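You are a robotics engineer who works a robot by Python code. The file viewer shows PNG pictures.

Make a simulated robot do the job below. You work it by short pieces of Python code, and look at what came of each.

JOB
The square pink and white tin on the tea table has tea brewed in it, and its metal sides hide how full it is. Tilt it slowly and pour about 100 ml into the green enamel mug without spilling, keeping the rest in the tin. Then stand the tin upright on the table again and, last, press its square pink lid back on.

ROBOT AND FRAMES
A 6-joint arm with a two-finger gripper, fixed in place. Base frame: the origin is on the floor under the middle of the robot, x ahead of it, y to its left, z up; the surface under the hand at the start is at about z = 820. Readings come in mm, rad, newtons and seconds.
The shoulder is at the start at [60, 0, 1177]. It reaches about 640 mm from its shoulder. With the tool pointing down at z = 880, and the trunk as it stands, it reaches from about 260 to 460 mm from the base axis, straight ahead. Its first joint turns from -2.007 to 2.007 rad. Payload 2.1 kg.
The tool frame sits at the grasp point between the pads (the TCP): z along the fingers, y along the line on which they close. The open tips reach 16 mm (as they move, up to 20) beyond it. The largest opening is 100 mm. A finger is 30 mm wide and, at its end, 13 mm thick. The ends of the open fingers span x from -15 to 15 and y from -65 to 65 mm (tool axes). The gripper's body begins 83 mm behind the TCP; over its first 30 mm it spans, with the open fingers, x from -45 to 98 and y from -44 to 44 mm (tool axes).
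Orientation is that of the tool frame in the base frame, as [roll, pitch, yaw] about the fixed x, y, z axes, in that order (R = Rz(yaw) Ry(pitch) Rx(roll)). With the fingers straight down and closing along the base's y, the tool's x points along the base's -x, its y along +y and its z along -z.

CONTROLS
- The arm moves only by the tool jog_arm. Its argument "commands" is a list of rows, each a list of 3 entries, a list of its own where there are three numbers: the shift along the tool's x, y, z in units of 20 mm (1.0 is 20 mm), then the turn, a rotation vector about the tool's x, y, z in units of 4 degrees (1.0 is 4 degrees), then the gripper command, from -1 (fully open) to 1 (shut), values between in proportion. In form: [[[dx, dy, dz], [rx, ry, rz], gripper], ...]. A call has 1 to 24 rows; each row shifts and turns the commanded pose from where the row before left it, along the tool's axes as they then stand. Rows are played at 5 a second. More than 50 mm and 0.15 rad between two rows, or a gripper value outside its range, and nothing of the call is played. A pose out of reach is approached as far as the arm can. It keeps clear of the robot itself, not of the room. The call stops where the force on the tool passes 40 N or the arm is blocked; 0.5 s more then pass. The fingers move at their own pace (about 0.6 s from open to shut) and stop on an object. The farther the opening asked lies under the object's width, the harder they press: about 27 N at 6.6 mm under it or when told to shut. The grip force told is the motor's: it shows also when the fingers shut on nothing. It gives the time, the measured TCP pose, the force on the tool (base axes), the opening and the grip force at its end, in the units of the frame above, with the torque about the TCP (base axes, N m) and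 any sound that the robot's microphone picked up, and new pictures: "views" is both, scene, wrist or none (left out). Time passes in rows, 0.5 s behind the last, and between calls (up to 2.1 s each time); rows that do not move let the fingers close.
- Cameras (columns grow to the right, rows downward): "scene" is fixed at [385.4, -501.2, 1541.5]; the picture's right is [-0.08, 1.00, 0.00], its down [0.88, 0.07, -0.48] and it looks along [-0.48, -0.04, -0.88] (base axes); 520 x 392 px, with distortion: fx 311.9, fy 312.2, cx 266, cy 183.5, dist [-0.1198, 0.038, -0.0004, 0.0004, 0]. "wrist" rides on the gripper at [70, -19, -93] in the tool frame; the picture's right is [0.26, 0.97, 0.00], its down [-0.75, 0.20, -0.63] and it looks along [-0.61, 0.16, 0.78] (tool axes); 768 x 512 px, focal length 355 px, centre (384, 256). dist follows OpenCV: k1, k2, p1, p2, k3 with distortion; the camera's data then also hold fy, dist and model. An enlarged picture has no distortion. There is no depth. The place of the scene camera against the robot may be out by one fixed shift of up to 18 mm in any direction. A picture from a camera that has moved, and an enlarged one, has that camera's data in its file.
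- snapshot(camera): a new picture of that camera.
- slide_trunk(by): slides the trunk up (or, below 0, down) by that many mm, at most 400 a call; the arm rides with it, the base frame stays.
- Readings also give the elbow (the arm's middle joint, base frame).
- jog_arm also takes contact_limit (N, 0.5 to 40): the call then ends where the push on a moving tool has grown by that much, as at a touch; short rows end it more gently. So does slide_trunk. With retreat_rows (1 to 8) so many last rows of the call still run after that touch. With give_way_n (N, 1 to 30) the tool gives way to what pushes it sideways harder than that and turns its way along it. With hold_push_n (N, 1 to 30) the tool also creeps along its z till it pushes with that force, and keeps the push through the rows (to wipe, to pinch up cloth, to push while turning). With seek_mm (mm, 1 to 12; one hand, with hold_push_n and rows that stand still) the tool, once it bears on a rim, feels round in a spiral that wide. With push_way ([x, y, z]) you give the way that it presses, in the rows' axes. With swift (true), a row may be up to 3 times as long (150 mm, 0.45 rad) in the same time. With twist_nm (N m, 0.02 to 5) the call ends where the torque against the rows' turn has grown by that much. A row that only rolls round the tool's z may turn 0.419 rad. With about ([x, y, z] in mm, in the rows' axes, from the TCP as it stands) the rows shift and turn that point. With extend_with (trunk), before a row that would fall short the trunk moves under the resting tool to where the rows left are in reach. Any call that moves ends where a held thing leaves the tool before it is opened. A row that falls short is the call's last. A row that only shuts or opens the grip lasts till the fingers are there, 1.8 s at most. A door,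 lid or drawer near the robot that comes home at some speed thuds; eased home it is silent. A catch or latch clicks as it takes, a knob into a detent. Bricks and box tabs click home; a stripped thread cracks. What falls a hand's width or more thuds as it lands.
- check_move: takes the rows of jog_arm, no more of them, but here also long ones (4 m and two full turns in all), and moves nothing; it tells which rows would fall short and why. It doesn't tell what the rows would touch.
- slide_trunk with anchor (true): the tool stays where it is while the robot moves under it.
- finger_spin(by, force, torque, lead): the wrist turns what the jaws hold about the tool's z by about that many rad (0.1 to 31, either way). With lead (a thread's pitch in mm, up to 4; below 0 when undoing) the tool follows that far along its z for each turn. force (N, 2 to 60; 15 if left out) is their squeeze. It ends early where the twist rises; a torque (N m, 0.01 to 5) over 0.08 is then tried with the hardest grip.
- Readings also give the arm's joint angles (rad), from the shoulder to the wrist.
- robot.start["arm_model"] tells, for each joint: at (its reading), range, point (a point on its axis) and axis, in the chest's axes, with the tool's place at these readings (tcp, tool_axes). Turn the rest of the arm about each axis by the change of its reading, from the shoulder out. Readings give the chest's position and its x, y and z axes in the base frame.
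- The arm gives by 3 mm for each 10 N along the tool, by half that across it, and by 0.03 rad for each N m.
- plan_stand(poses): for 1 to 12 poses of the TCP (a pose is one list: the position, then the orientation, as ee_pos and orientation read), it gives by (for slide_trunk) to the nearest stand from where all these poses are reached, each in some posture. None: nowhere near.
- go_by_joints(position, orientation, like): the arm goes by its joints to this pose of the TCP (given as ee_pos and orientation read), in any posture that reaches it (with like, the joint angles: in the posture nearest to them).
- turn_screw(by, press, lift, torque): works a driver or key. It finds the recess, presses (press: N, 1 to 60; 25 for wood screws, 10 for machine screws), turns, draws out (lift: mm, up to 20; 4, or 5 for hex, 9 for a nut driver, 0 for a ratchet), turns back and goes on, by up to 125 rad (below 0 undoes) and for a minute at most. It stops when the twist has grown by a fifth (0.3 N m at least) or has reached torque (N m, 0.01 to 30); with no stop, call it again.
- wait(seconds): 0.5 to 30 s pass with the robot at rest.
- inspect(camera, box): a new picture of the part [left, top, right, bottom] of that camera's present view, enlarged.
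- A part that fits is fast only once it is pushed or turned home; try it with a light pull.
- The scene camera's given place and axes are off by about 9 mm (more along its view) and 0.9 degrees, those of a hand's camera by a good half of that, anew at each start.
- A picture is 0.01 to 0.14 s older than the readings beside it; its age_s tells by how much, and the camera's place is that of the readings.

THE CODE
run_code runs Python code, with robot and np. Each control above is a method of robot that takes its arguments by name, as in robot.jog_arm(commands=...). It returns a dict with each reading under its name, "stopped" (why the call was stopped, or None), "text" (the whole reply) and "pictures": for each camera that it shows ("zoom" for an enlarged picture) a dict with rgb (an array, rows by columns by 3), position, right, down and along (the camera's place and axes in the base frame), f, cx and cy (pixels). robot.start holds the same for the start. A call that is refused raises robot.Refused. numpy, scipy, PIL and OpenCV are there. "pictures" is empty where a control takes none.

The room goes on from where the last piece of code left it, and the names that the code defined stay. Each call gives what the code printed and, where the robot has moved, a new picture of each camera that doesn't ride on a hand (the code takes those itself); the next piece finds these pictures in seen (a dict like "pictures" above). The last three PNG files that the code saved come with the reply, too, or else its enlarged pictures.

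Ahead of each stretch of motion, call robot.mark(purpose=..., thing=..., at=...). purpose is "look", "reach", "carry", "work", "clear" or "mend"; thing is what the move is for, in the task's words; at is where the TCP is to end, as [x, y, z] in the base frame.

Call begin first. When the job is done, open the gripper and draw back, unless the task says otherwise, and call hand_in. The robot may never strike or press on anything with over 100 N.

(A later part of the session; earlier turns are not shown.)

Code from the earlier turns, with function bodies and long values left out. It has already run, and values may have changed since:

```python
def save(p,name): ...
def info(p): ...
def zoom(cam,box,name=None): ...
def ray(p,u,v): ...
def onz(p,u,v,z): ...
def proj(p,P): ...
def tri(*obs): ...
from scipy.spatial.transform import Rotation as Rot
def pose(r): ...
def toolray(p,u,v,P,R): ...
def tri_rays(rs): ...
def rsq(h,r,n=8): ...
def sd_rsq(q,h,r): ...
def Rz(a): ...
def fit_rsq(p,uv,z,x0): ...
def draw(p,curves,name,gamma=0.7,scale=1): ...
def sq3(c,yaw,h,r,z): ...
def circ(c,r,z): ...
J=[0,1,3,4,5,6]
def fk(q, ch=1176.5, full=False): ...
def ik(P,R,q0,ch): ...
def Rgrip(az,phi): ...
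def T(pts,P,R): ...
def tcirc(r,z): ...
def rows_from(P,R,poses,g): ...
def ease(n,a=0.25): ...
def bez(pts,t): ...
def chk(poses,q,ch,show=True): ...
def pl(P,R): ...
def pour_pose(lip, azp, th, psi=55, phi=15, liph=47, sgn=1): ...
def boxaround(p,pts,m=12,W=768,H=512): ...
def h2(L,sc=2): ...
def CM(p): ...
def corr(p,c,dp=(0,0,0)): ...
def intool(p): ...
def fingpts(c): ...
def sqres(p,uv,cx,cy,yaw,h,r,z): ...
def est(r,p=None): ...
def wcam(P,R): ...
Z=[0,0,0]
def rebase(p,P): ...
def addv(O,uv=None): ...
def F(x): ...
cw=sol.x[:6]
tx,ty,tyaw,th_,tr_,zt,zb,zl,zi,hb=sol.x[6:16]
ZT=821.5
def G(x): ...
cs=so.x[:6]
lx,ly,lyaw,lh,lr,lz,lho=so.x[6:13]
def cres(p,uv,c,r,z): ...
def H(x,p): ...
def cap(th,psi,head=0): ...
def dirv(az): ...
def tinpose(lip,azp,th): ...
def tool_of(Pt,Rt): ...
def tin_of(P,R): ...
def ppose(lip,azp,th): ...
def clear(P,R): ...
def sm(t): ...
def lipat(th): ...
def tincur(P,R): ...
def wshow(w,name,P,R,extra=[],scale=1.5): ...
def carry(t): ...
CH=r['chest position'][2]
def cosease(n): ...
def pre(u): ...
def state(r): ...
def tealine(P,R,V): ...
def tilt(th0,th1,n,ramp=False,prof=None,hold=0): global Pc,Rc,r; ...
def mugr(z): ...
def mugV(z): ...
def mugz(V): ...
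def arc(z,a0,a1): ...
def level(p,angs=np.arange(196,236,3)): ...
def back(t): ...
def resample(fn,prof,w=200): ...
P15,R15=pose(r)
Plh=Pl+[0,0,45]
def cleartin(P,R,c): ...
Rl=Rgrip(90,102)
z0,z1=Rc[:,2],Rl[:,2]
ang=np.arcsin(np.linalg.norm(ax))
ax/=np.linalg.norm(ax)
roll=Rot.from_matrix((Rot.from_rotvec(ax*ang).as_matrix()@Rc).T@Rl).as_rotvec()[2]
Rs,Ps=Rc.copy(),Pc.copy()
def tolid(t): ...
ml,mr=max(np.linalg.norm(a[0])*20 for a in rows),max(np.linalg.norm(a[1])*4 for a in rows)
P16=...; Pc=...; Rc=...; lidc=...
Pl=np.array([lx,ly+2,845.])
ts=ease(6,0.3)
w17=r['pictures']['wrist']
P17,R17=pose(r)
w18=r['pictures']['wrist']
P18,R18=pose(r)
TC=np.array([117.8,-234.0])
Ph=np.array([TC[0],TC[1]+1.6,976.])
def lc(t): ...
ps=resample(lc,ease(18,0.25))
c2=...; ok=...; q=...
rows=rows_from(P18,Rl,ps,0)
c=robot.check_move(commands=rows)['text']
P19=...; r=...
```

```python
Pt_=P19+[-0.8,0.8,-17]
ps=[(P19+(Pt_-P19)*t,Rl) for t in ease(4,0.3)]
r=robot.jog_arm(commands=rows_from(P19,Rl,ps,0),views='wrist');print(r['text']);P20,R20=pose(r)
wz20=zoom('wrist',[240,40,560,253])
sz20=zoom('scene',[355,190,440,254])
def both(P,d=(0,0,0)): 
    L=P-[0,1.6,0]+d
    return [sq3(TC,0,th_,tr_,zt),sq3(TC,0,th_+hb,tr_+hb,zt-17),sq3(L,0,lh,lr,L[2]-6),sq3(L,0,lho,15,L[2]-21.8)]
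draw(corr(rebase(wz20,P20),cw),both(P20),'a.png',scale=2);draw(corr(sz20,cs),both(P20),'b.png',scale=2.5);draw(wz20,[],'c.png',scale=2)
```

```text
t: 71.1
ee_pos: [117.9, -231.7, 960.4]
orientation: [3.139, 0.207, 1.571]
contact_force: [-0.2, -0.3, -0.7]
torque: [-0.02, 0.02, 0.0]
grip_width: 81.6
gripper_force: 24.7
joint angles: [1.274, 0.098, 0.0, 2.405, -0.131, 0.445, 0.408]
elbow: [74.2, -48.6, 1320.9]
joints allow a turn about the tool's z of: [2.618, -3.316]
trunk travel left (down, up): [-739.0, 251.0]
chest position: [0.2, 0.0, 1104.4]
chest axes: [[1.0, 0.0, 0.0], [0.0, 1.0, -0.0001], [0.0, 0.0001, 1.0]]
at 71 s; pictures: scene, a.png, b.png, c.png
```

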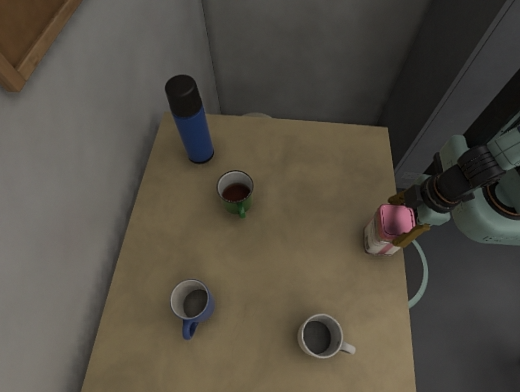

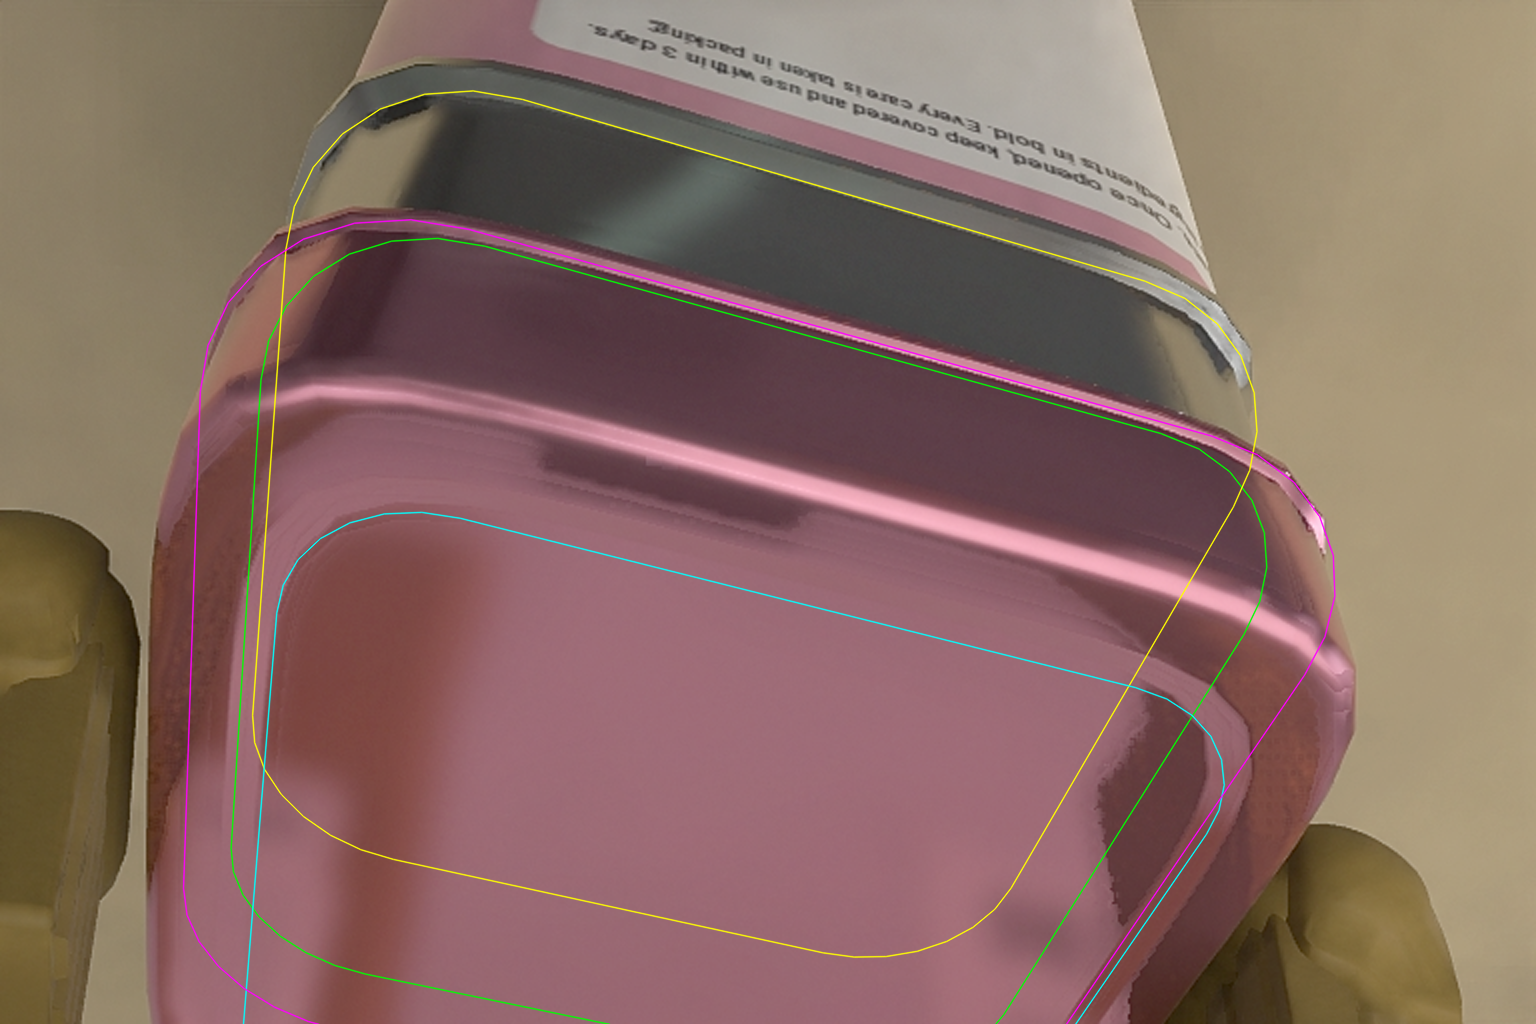

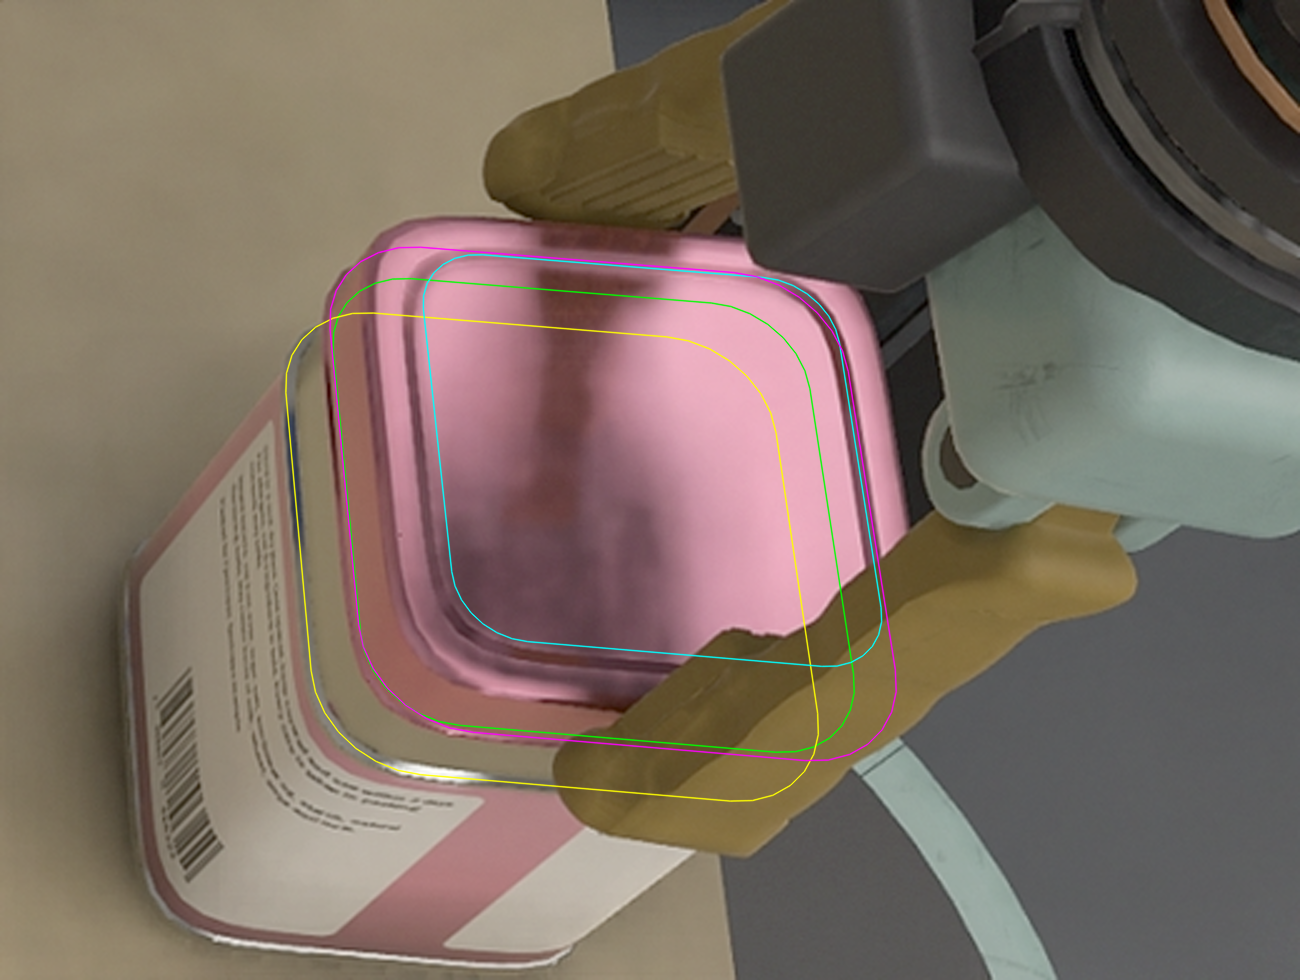

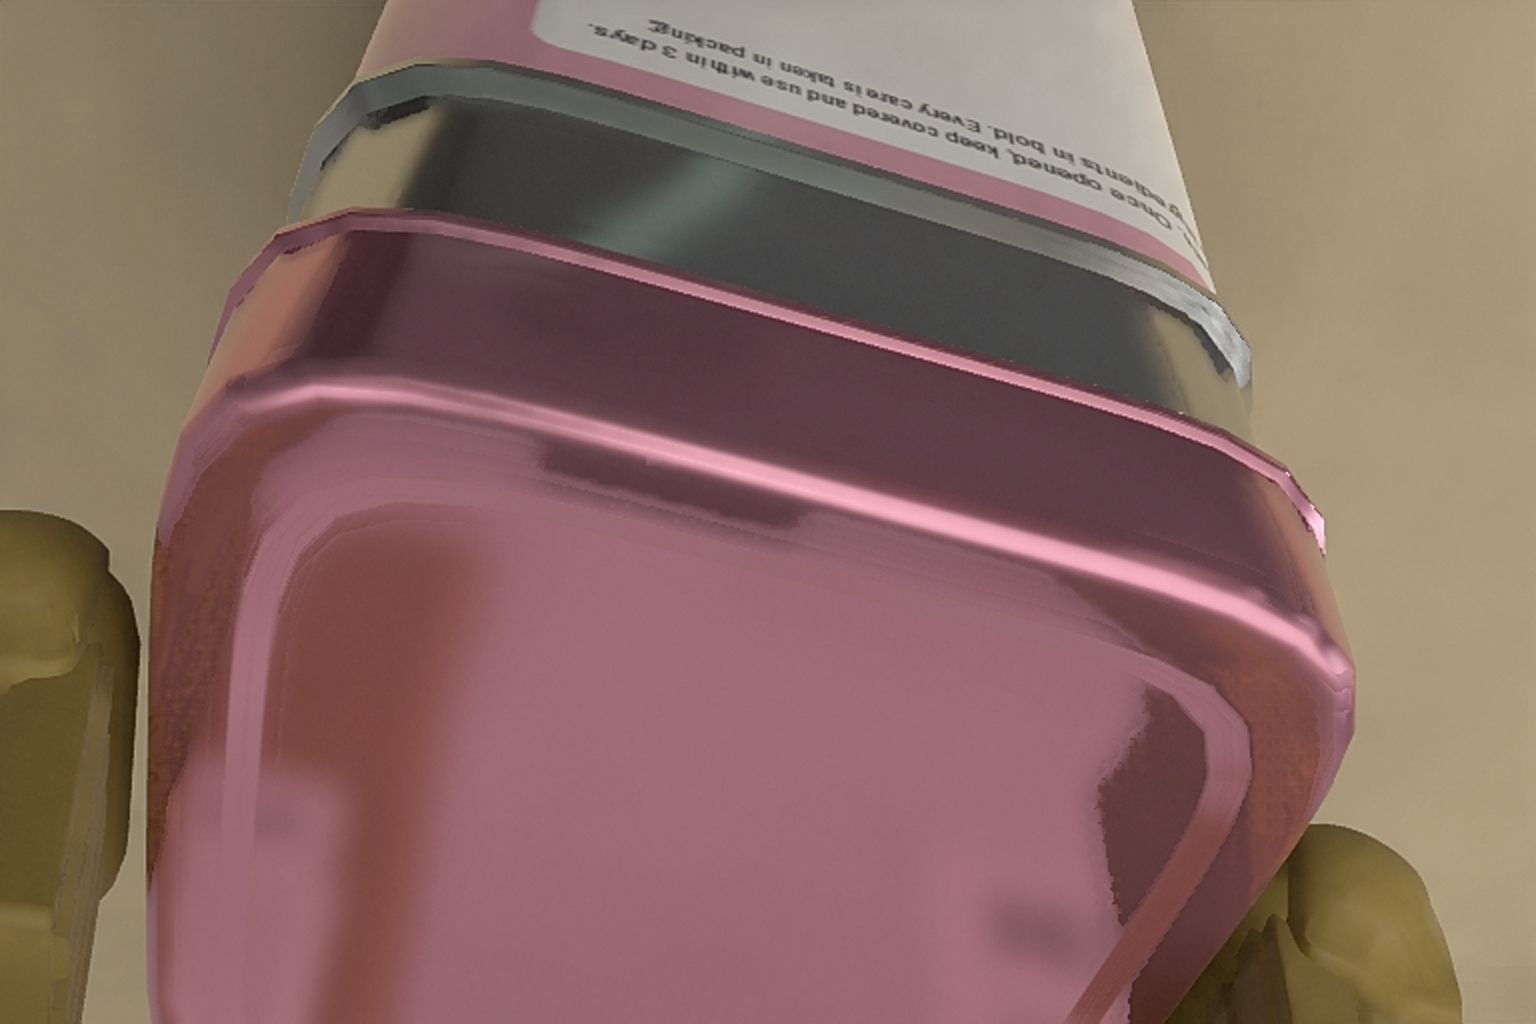

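```python
robot.mark(purpose='work',thing='press the square pink lid onto the tin',at=[TC[0],TC[1]+1.6,939])
ps=[(P20+[0,-0.2,-d],Rl) for d in np.arange(2,24,2)]
r=robot.jog_arm(commands=rows_from(P20,Rl,ps,0),contact_limit=6,views='wrist');print(r['text']);P21,R21=pose(r)
wz21=zoom('wrist',[240,40,560,253]);sz21=zoom('scene',[355,190,440,254])
draw(corr(rebase(wz21,P21),cw),both(P21),'a.png',scale=2);draw(corr(sz21,cs),both(P21),'b.png',scale=2.5)
```

```text
t: 73.6
ee_pos: [118.0, -232.9, 942.5]
orientation: [3.139, 0.207, 1.571]
contact_force: [0.2, 1.2, 0.2]
torque: [-0.01, -0.02, -0.02]
grip_width: 81.6
gripper_force: 25.0
joint angles: [1.278, 0.166, 0.0, 2.426, -0.159, 0.356, 0.436]
elbow: [78.2, -65.4, 1315.5]
joints allow a turn about the tool's z of: [2.443, -3.491]
trunk travel left (down, up): [-739.0, 251.0]
chest position: [-1.2, 0.3, 1105.3]
chest axes: [[1.0, 0.0, 0.0001], [0.0, 1.0, -0.0006], [-0.0001, 0.0006, 1.0]]
stopped in row 10: the force on the tool changed by as much as was asked; the commanded pose now lies on the row's line, as far along as the tool got
at 74 s; pictures: scene, a.png, b.png
```

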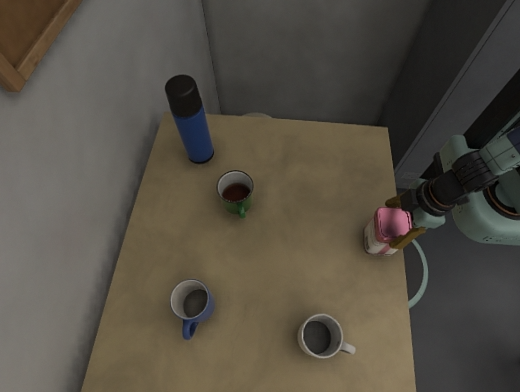

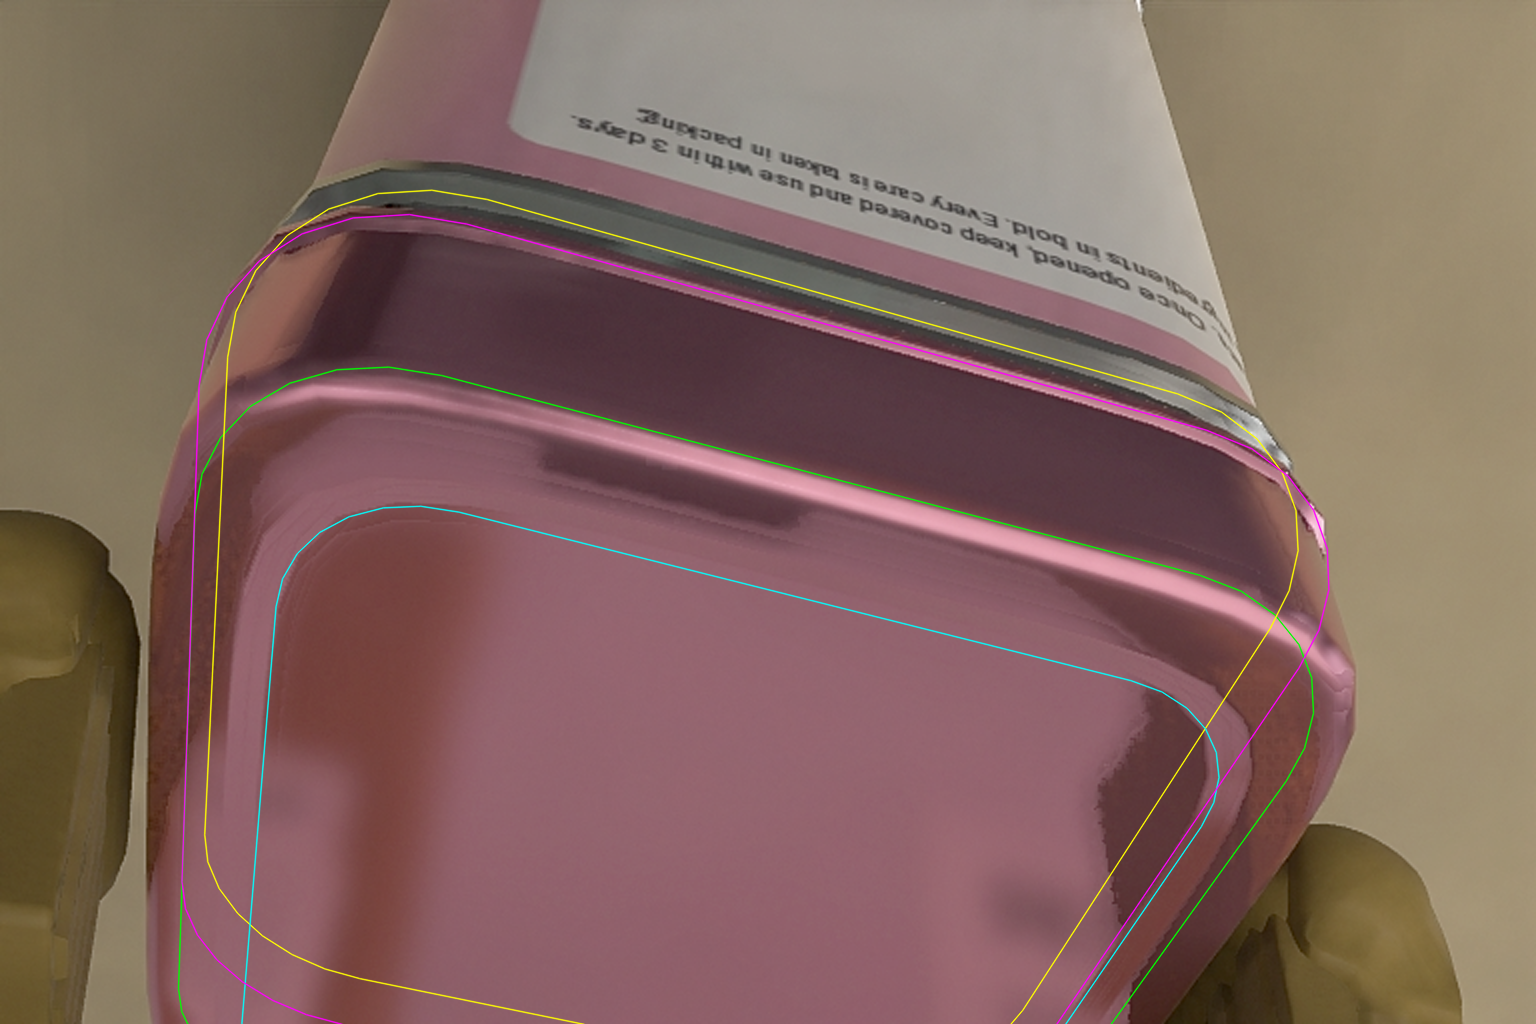

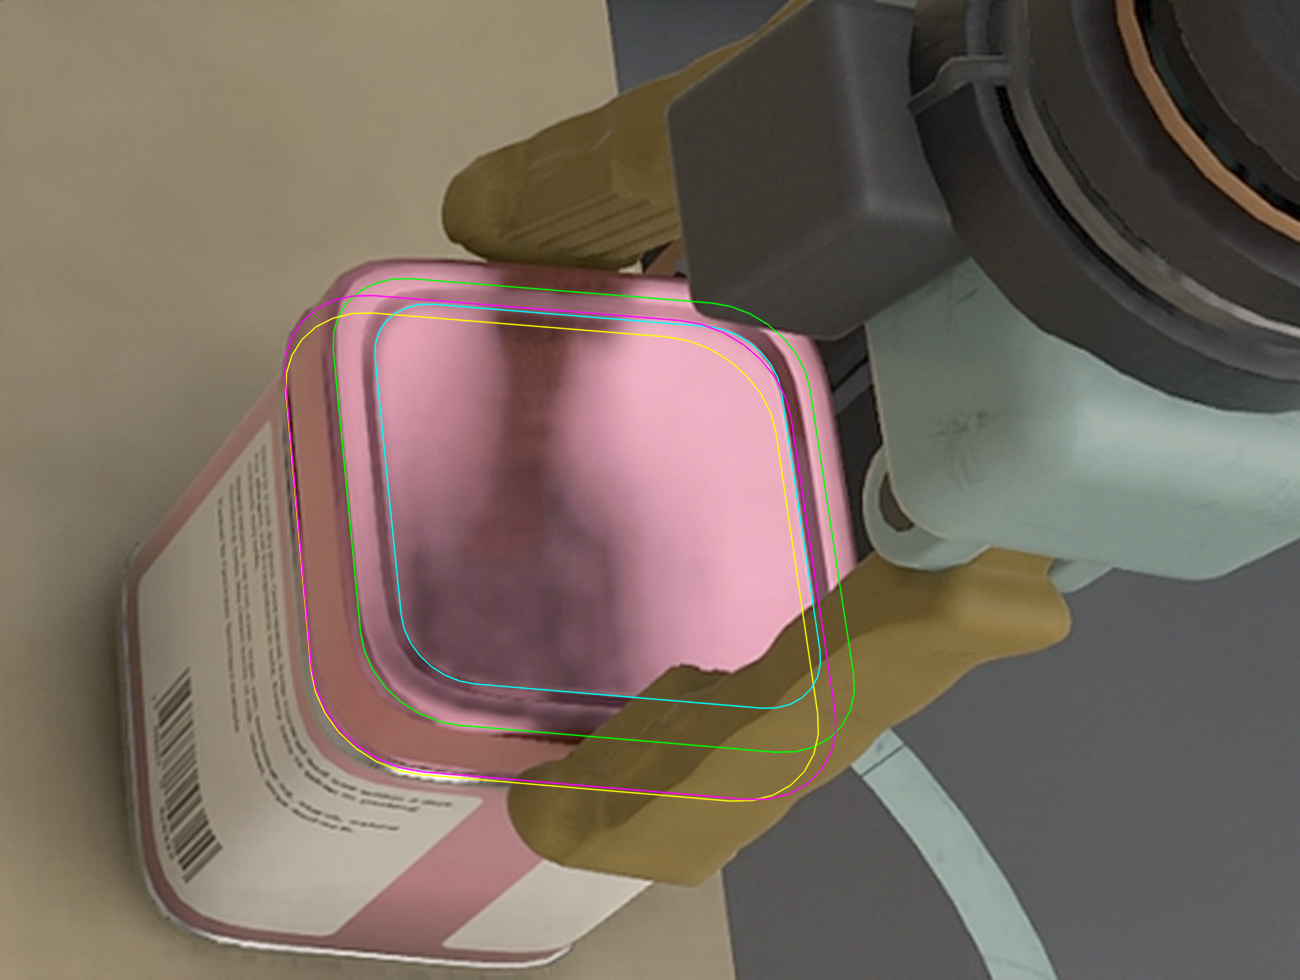

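```python
ps=[(P21+[0,0,-d],Rl) for d in np.arange(1,11.1,1)]
r=robot.jog_arm(commands=rows_from(P21,Rl,ps,0),contact_limit=30,views='wrist');print(r['text']);P22,R22=pose(r)
wz22=zoom('wrist',[240,40,560,253]);sz22=zoom('scene',[355,190,440,254])
draw(wz22,[],'a.png',scale=2);draw(sz22,[],'b.png',scale=2.5)
```

```text
t: 76.1
ee_pos: [116.9, -231.9, 939.0]
orientation: [3.135, 0.216, 1.568]
contact_force: [0.8, 1.2, 22.8]
torque: [0.01, 0.06, -0.02]
grip_width: 81.6
gripper_force: 25.5
joint angles: [1.274, 0.183, 0.0, 2.436, -0.178, 0.321, 0.459]
elbow: [79.8, -66.1, 1315.1]
joints allow a turn about the tool's z of: [2.443, -3.491]
trunk travel left (down, up): [-739.0, 251.0]
chest position: [-1.8, 1.4, 1104.8]
chest axes: [[1.0, -0.0001, 0.0011], [0.0001, 1.0, -0.0022], [-0.0011, 0.0022, 1.0]]
heard: snap
at 76 s; pictures: scene, a.png, b.png
```

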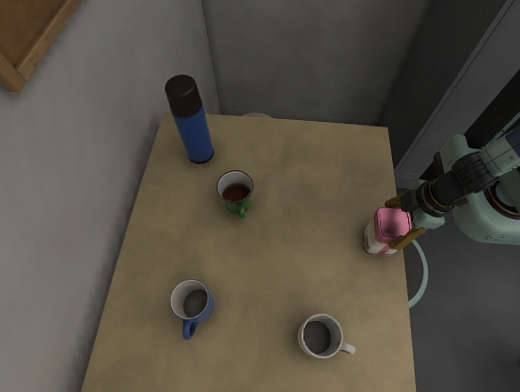

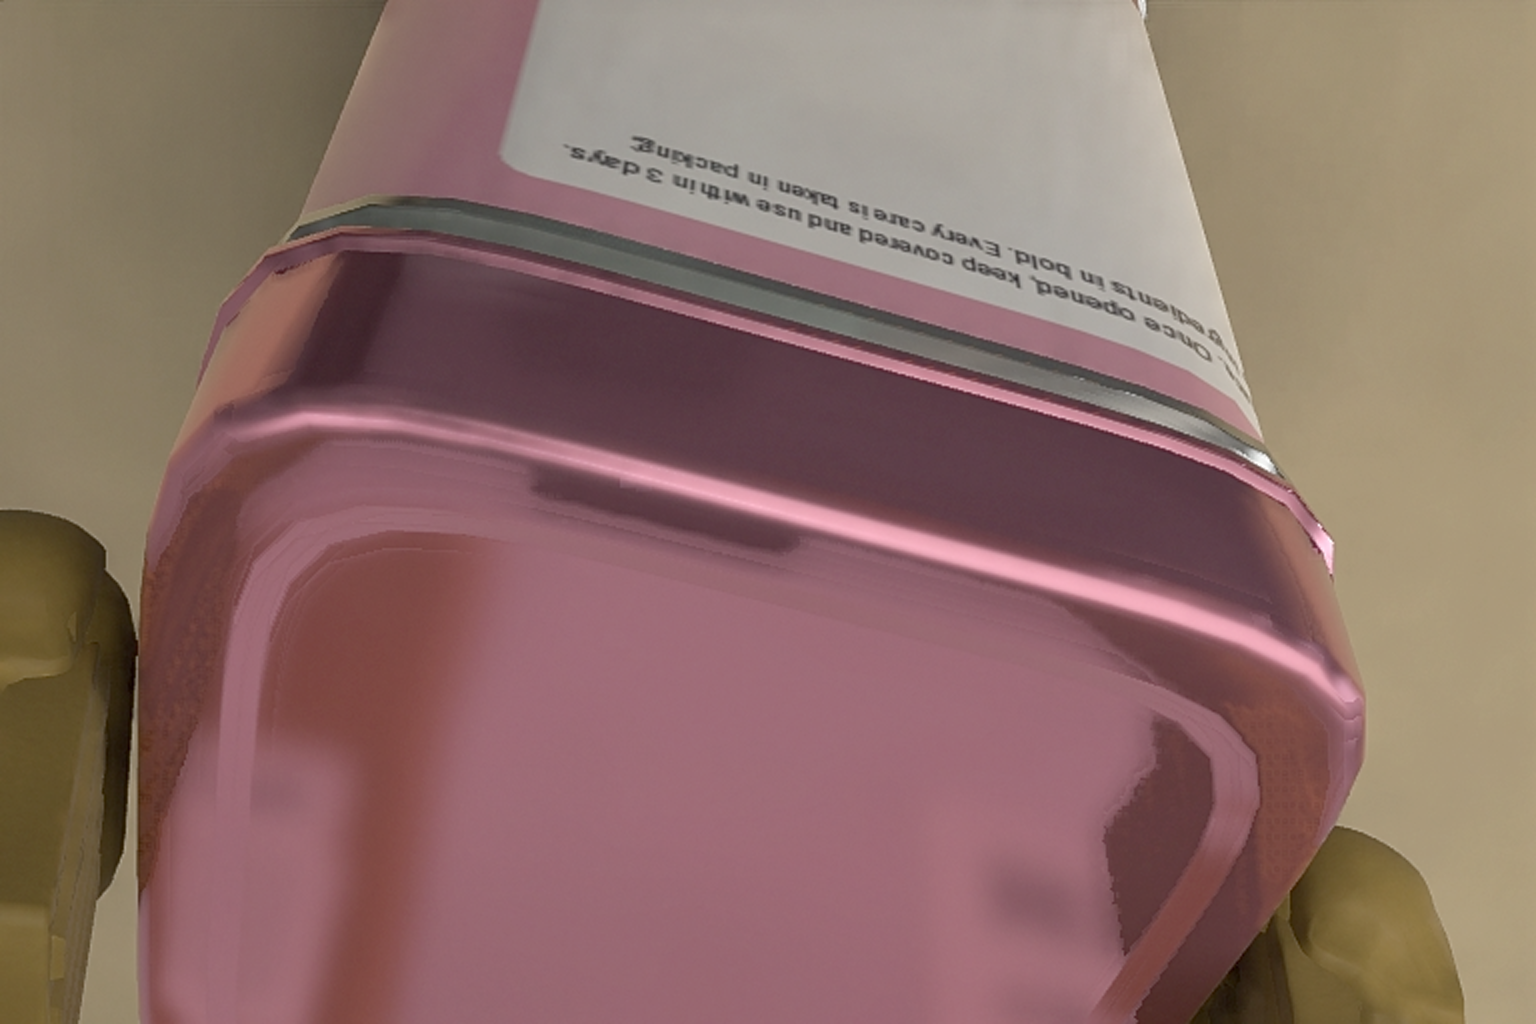

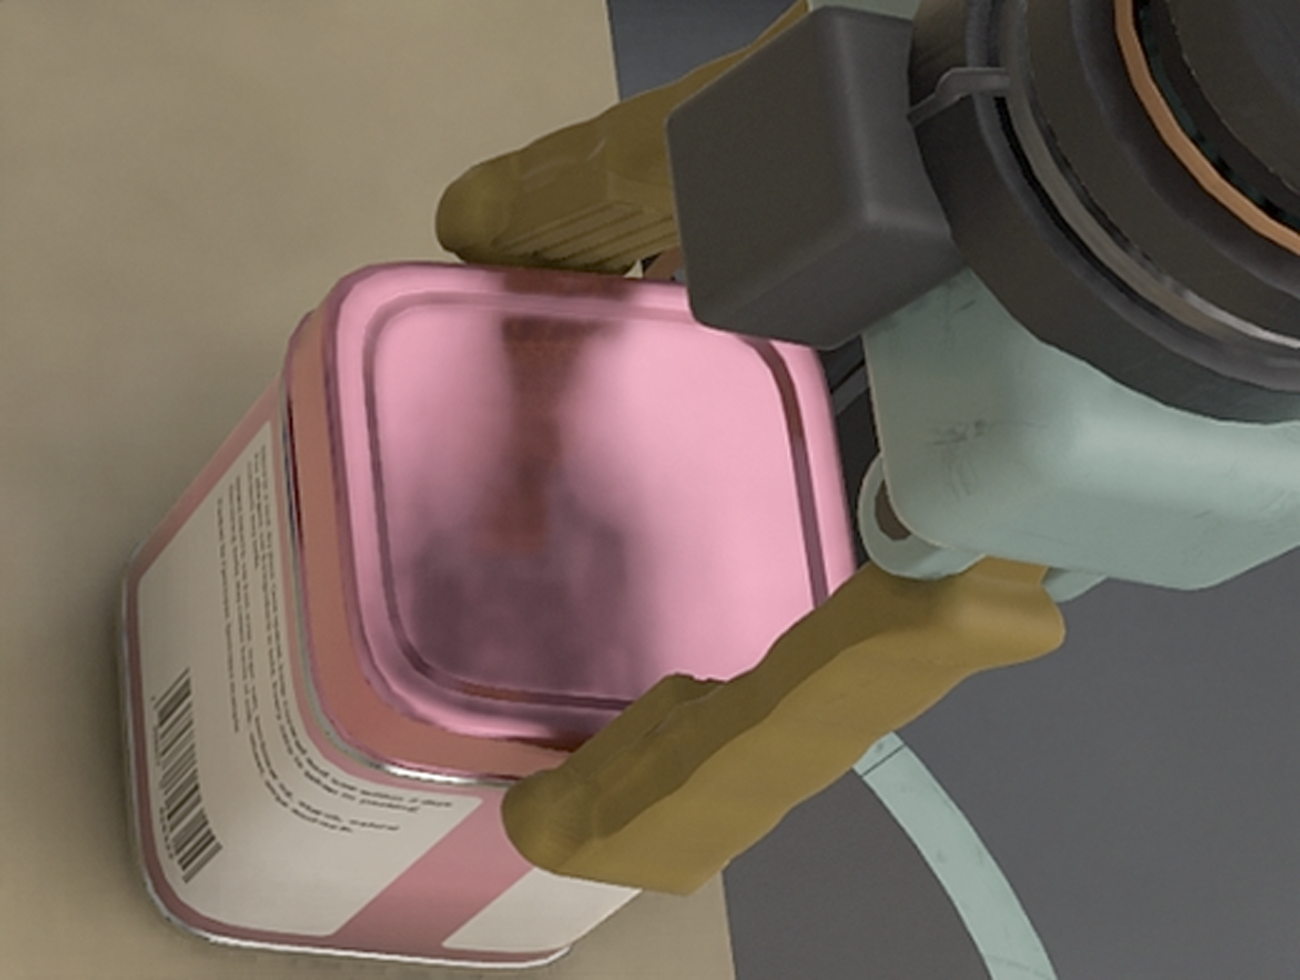

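```python
def up(d,n=2,hold=4):
    ps=[(np.array([0,0,d*(i+1)/n]),Rl) for i in range(n)];ps+=[ps[-1]]*hold
    r=robot.jog_arm(commands=rows_from(np.zeros(3),Rl,ps,0));print(r['text']);return r
r=up(7.2,3)
fz=r['mean force'][2]
if fz>-1.5:
    r=up(min(3,(fz+2.5)*0.31),1)
wz23=zoom('wrist',[240,40,560,253]);draw(wz23,[],'a.png',scale=1.5)
```

```text
t: 77.6
ee_pos: [117.7, -232.0, 940.1]
orientation: [3.137, 0.208, 1.573]
contact_force: [-0.2, 0.3, -0.3]
mean force: [-0.78, 0.83, -0.01]
torque: [-0.01, -0.03, -0.01]
grip_width: 81.6
gripper_force: 25.5
joint angles: [1.278, 0.18, 0.0, 2.433, -0.168, 0.333, 0.445]
elbow: [79.8, -66.1, 1315.1]
joints allow a turn about the tool's z of: [2.443, -3.491]
trunk travel left (down, up): [-739.0, 251.0]
chest position: [0.0, -0.1, 1104.8]
chest axes: [[1.0, 0.0, 0.0001], [0.0, 1.0, -0.0003], [-0.0001, 0.0003, 1.0]]
t: 78.7
ee_pos: [117.7, -231.9, 940.1]
orientation: [3.137, 0.208, 1.573]
contact_force: [-0.7, 2.1, -0.1]
mean force: [-0.47, 1.07, -0.17]
torque: [-0.03, -0.04, 0.0]
grip_width: 81.6
gripper_force: 25.4
joint angles: [1.278, 0.18, 0.0, 2.433, -0.169, 0.333, 0.447]
elbow: [79.8, -66.1, 1315.1]
joints allow a turn about the tool's z of: [2.443, -3.491]
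trunk travel left (down, up): [-739.0, 251.0]
chest position: [0.0, -0.1, 1104.8]
chest axes: [[1.0, 0.0, 0.0001], [0.0, 1.0, -0.0003], [-0.0001, 0.0003, 1.0]]
at 79 s; pictures: scene, a.png
```

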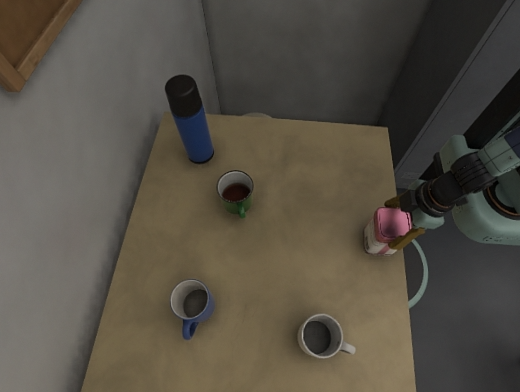

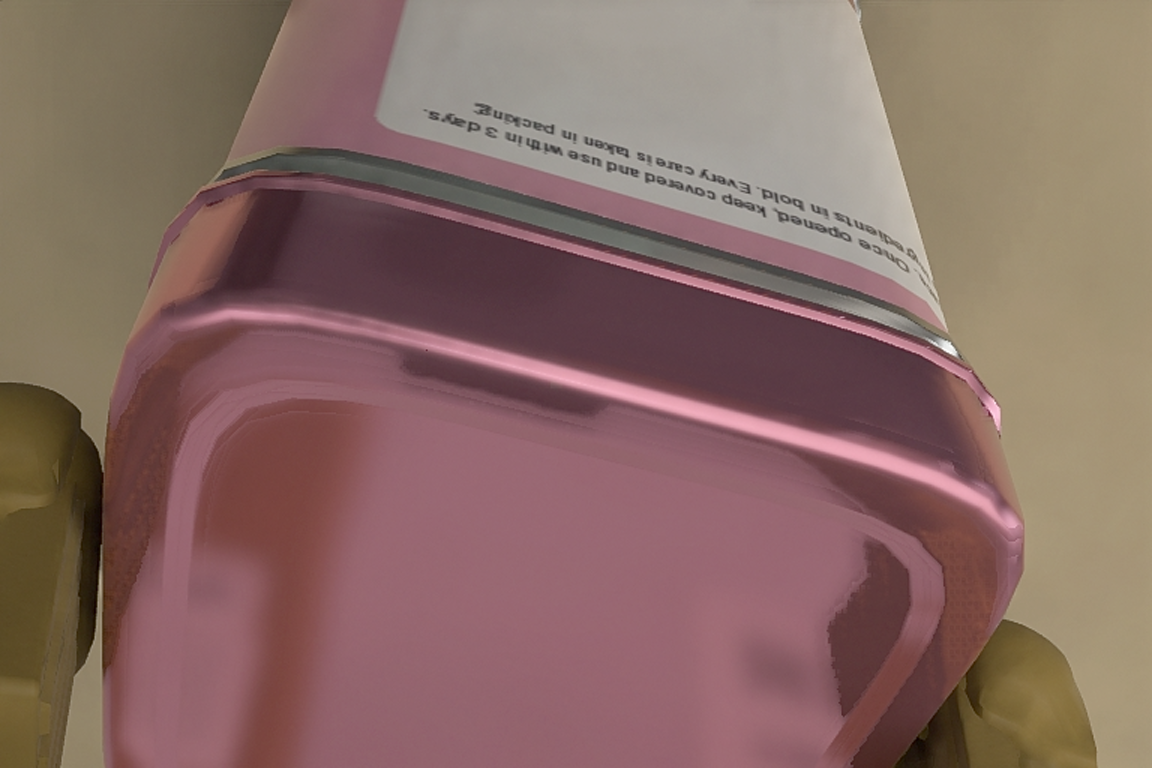

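```python
r=up(1.2,1,3)
wz24=zoom('wrist',[240,40,560,253]);draw(wz24,[],'a.png',scale=1.5)
sz24=zoom('scene',[355,190,440,254]);draw(sz24,[],'b.png',scale=2.5)
```

```text
t: 79.6
ee_pos: [118.1, -232.9, 940.6]
orientation: [3.138, 0.206, 1.573]
contact_force: [-0.3, 0.3, -3.9]
mean force: [0.1, -0.05, -3.6]
torque: [0.0, -0.01, 0.03]
grip_width: 81.6
gripper_force: 25.5
joint angles: [1.278, 0.175, 0.0, 2.431, -0.166, 0.34, 0.445]
elbow: [81.3, -64.2, 1313.3]
joints allow a turn about the tool's z of: [2.443, -3.491]
trunk travel left (down, up): [-739.0, 251.0]
chest position: [-0.2, -0.3, 1104.0]
chest axes: [[1.0, 0.0, -0.0001], [0.0, 1.0, 0.0003], [0.0001, -0.0003, 1.0]]
at 80 s; pictures: scene, a.png, b.png
```

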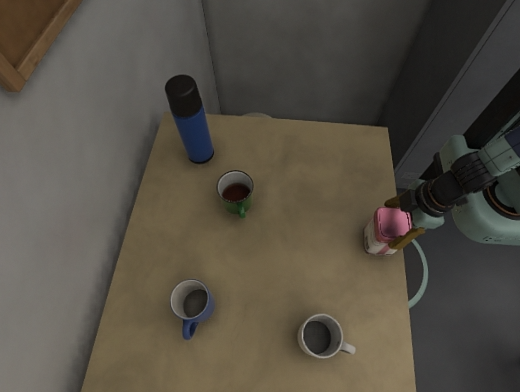

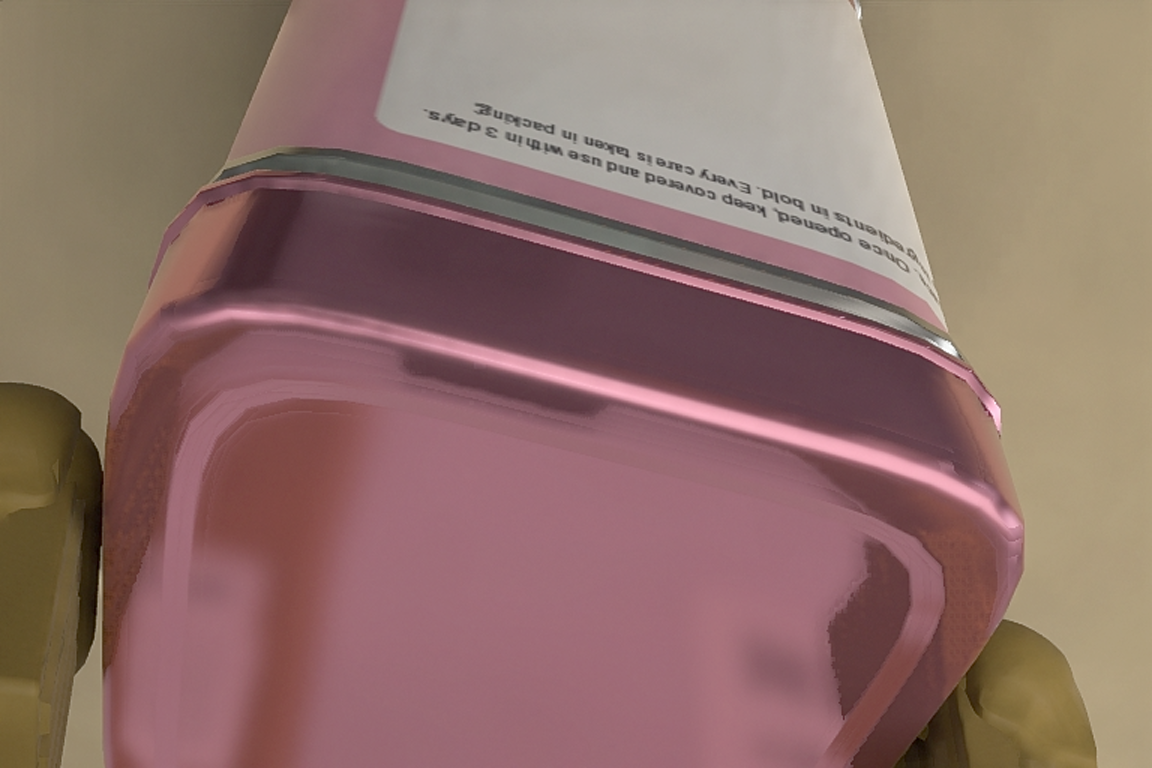

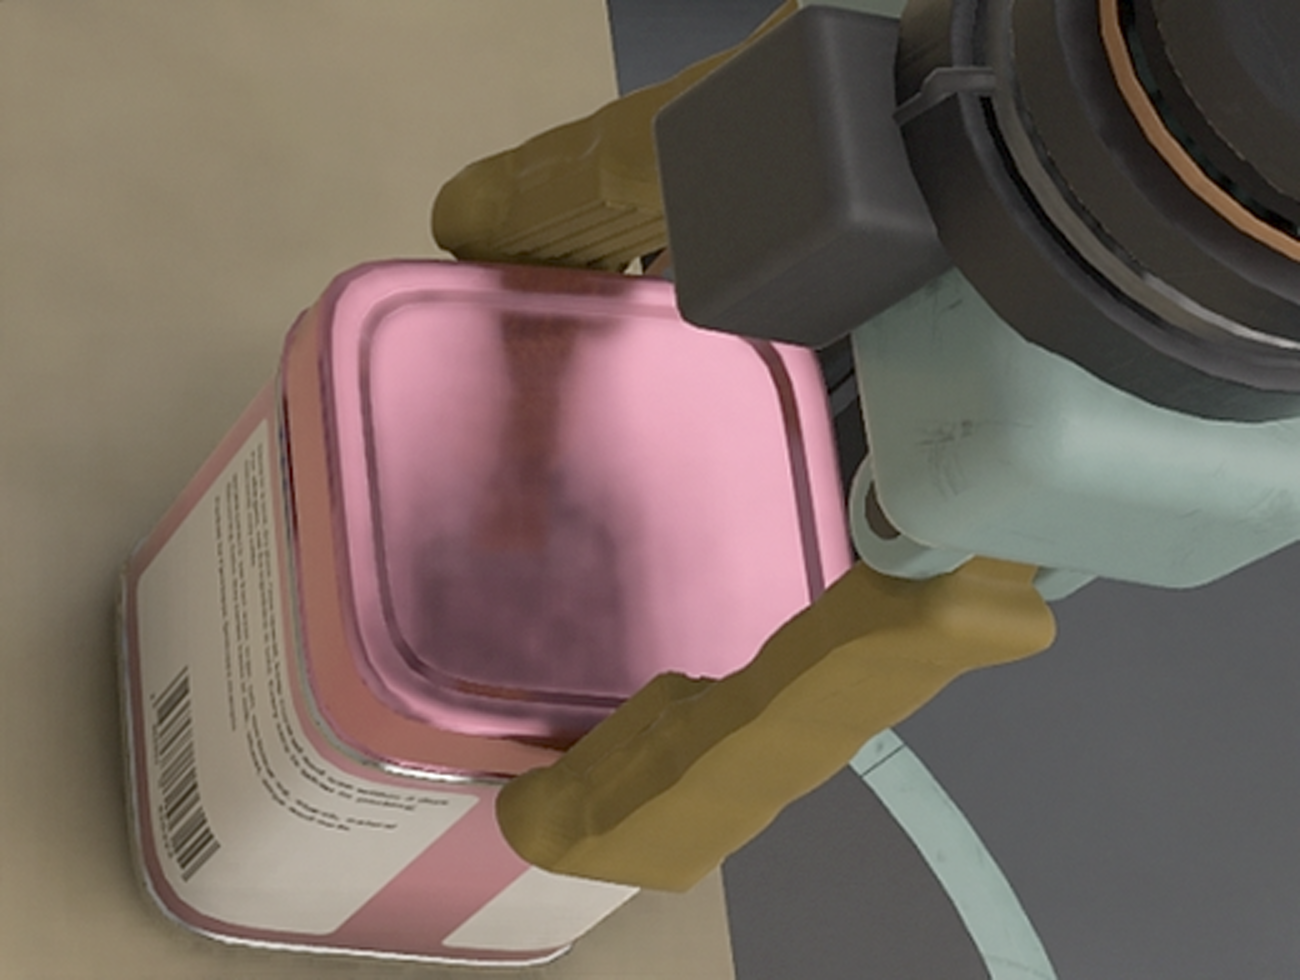

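```python
P24,_=pose(r);Pe=P24+[0,-25,125]
robot.mark(purpose='clear',thing='square pink lid',at=Pe.round(0).tolist())
Pd=P24-[0,0,2]
ps=[(Pd,Rl)]*3+[(bez([Pd,Pd+[0,5,70],Pe],t),Rl) for t in ease(8,0.3)]
rows=rows_from(P24,Rl,ps,[0,-0.7,-1]+[-1]*8)
c=robot.check_move(commands=rows)['text'];print(c)
if 'every row' in c:
    r=robot.jog_arm(commands=rows,views='wrist');print(r['text']);save(r['pictures']['wrist'],'a.png')
    draw(zoom('scene',[345,190,440,262]),[],'b.png',scale=2)
    zz=zoom('scene',[195,148,285,216]);print(level(zz))
    draw(zoom('scene',[150,100,420,300]),[],'c.png',scale=2.5)
```

```text
every row is in reach
t: 83.0
ee_pos: [115.7, -256.9, 1066.9]
orientation: [3.136, 0.213, 1.57]
contact_force: [0.5, -0.1, -0.1]
torque: [0.03, 0.04, 0.01]
grip_width: 99.4
gripper_force: 0.1
joint angles: [1.314, -0.051, 0.0, 1.977, -0.058, 1.009, 0.283]
elbow: [65.8, -18.6, 1322.9]
joints allow a turn about the tool's z of: [2.618, -3.316]
trunk travel left (down, up): [-739.0, 251.0]
chest position: [-0.4, 0.1, 1104.0]
chest axes: [[1.0, 0.0, 0.0001], [0.0, 1.0, -0.0001], [-0.0001, 0.0001, 1.0]]
(np.float64(845.7500000000045), np.float64(96.89327263316106))
at 83 s; pictures: scene, a.png, b.png, c.png
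```

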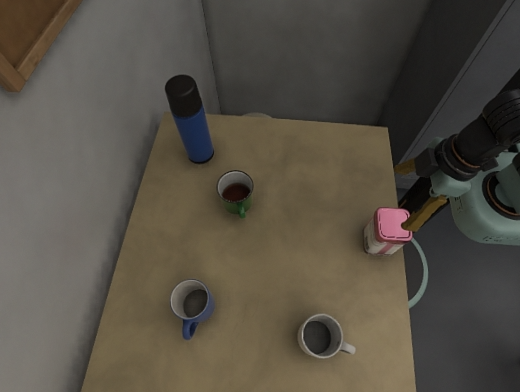

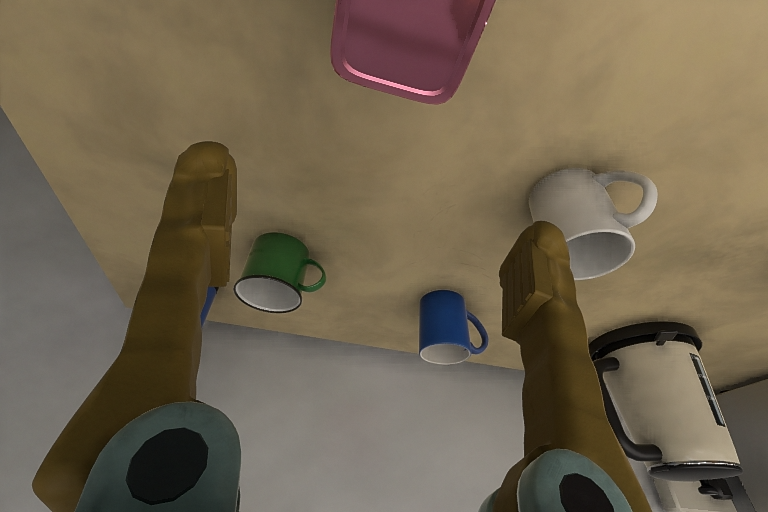

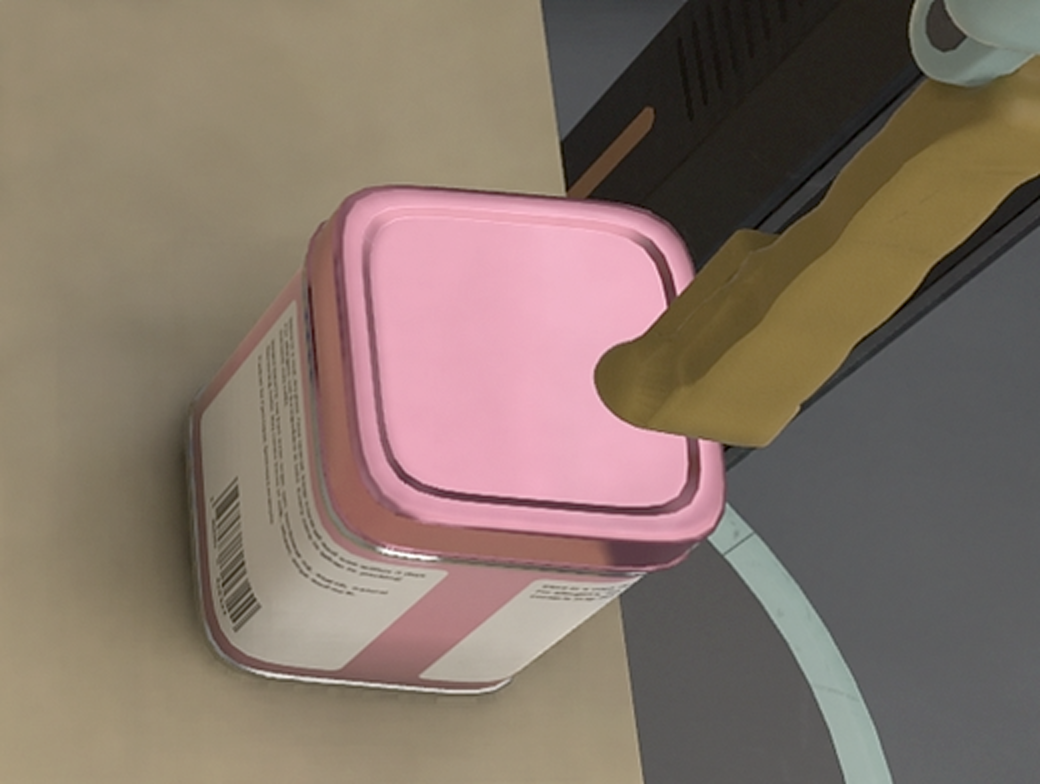

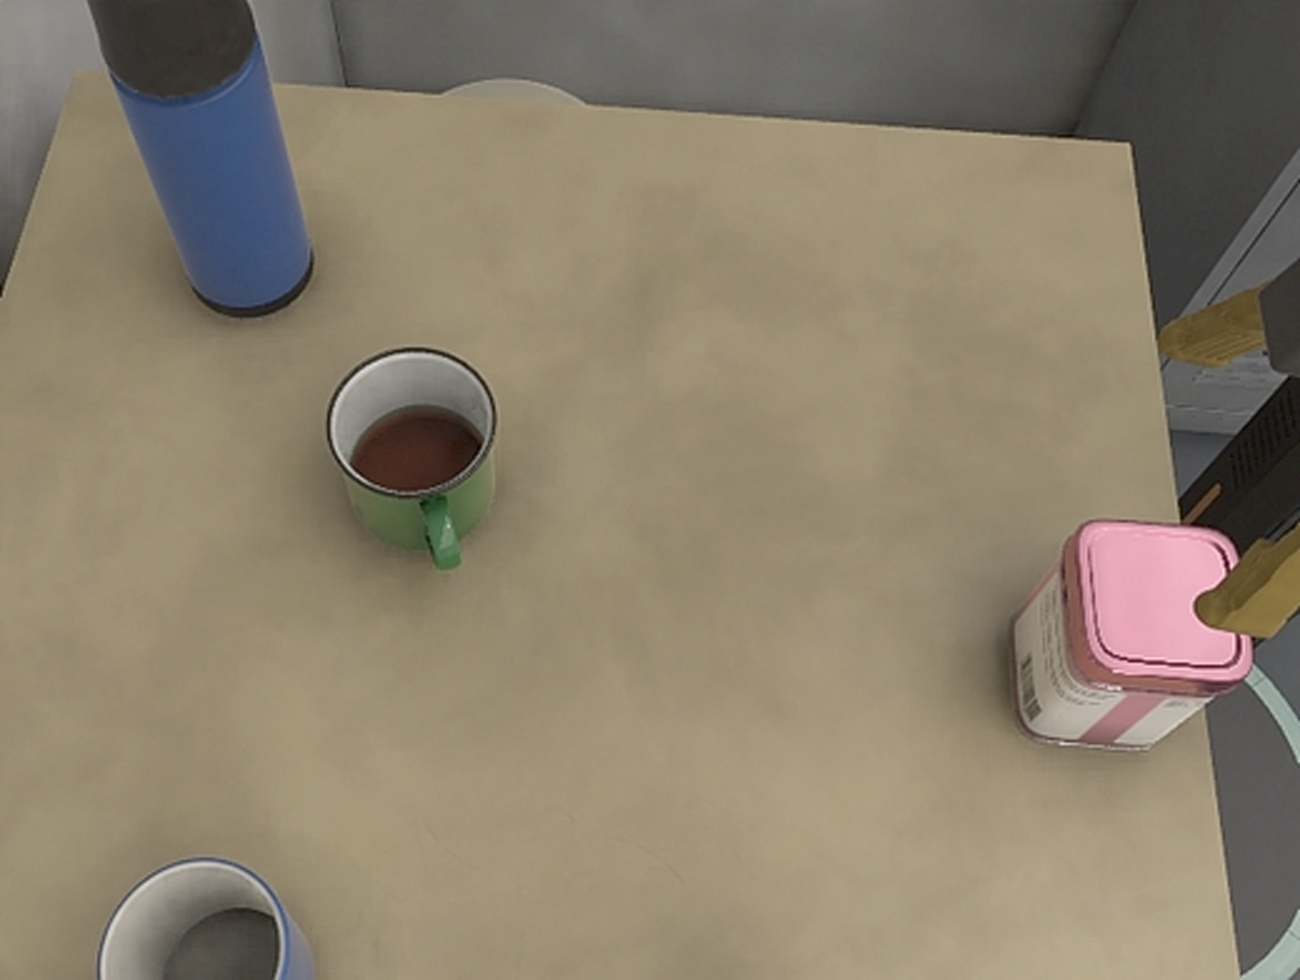

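Request:
hand_in()

```text
Handed in.
```

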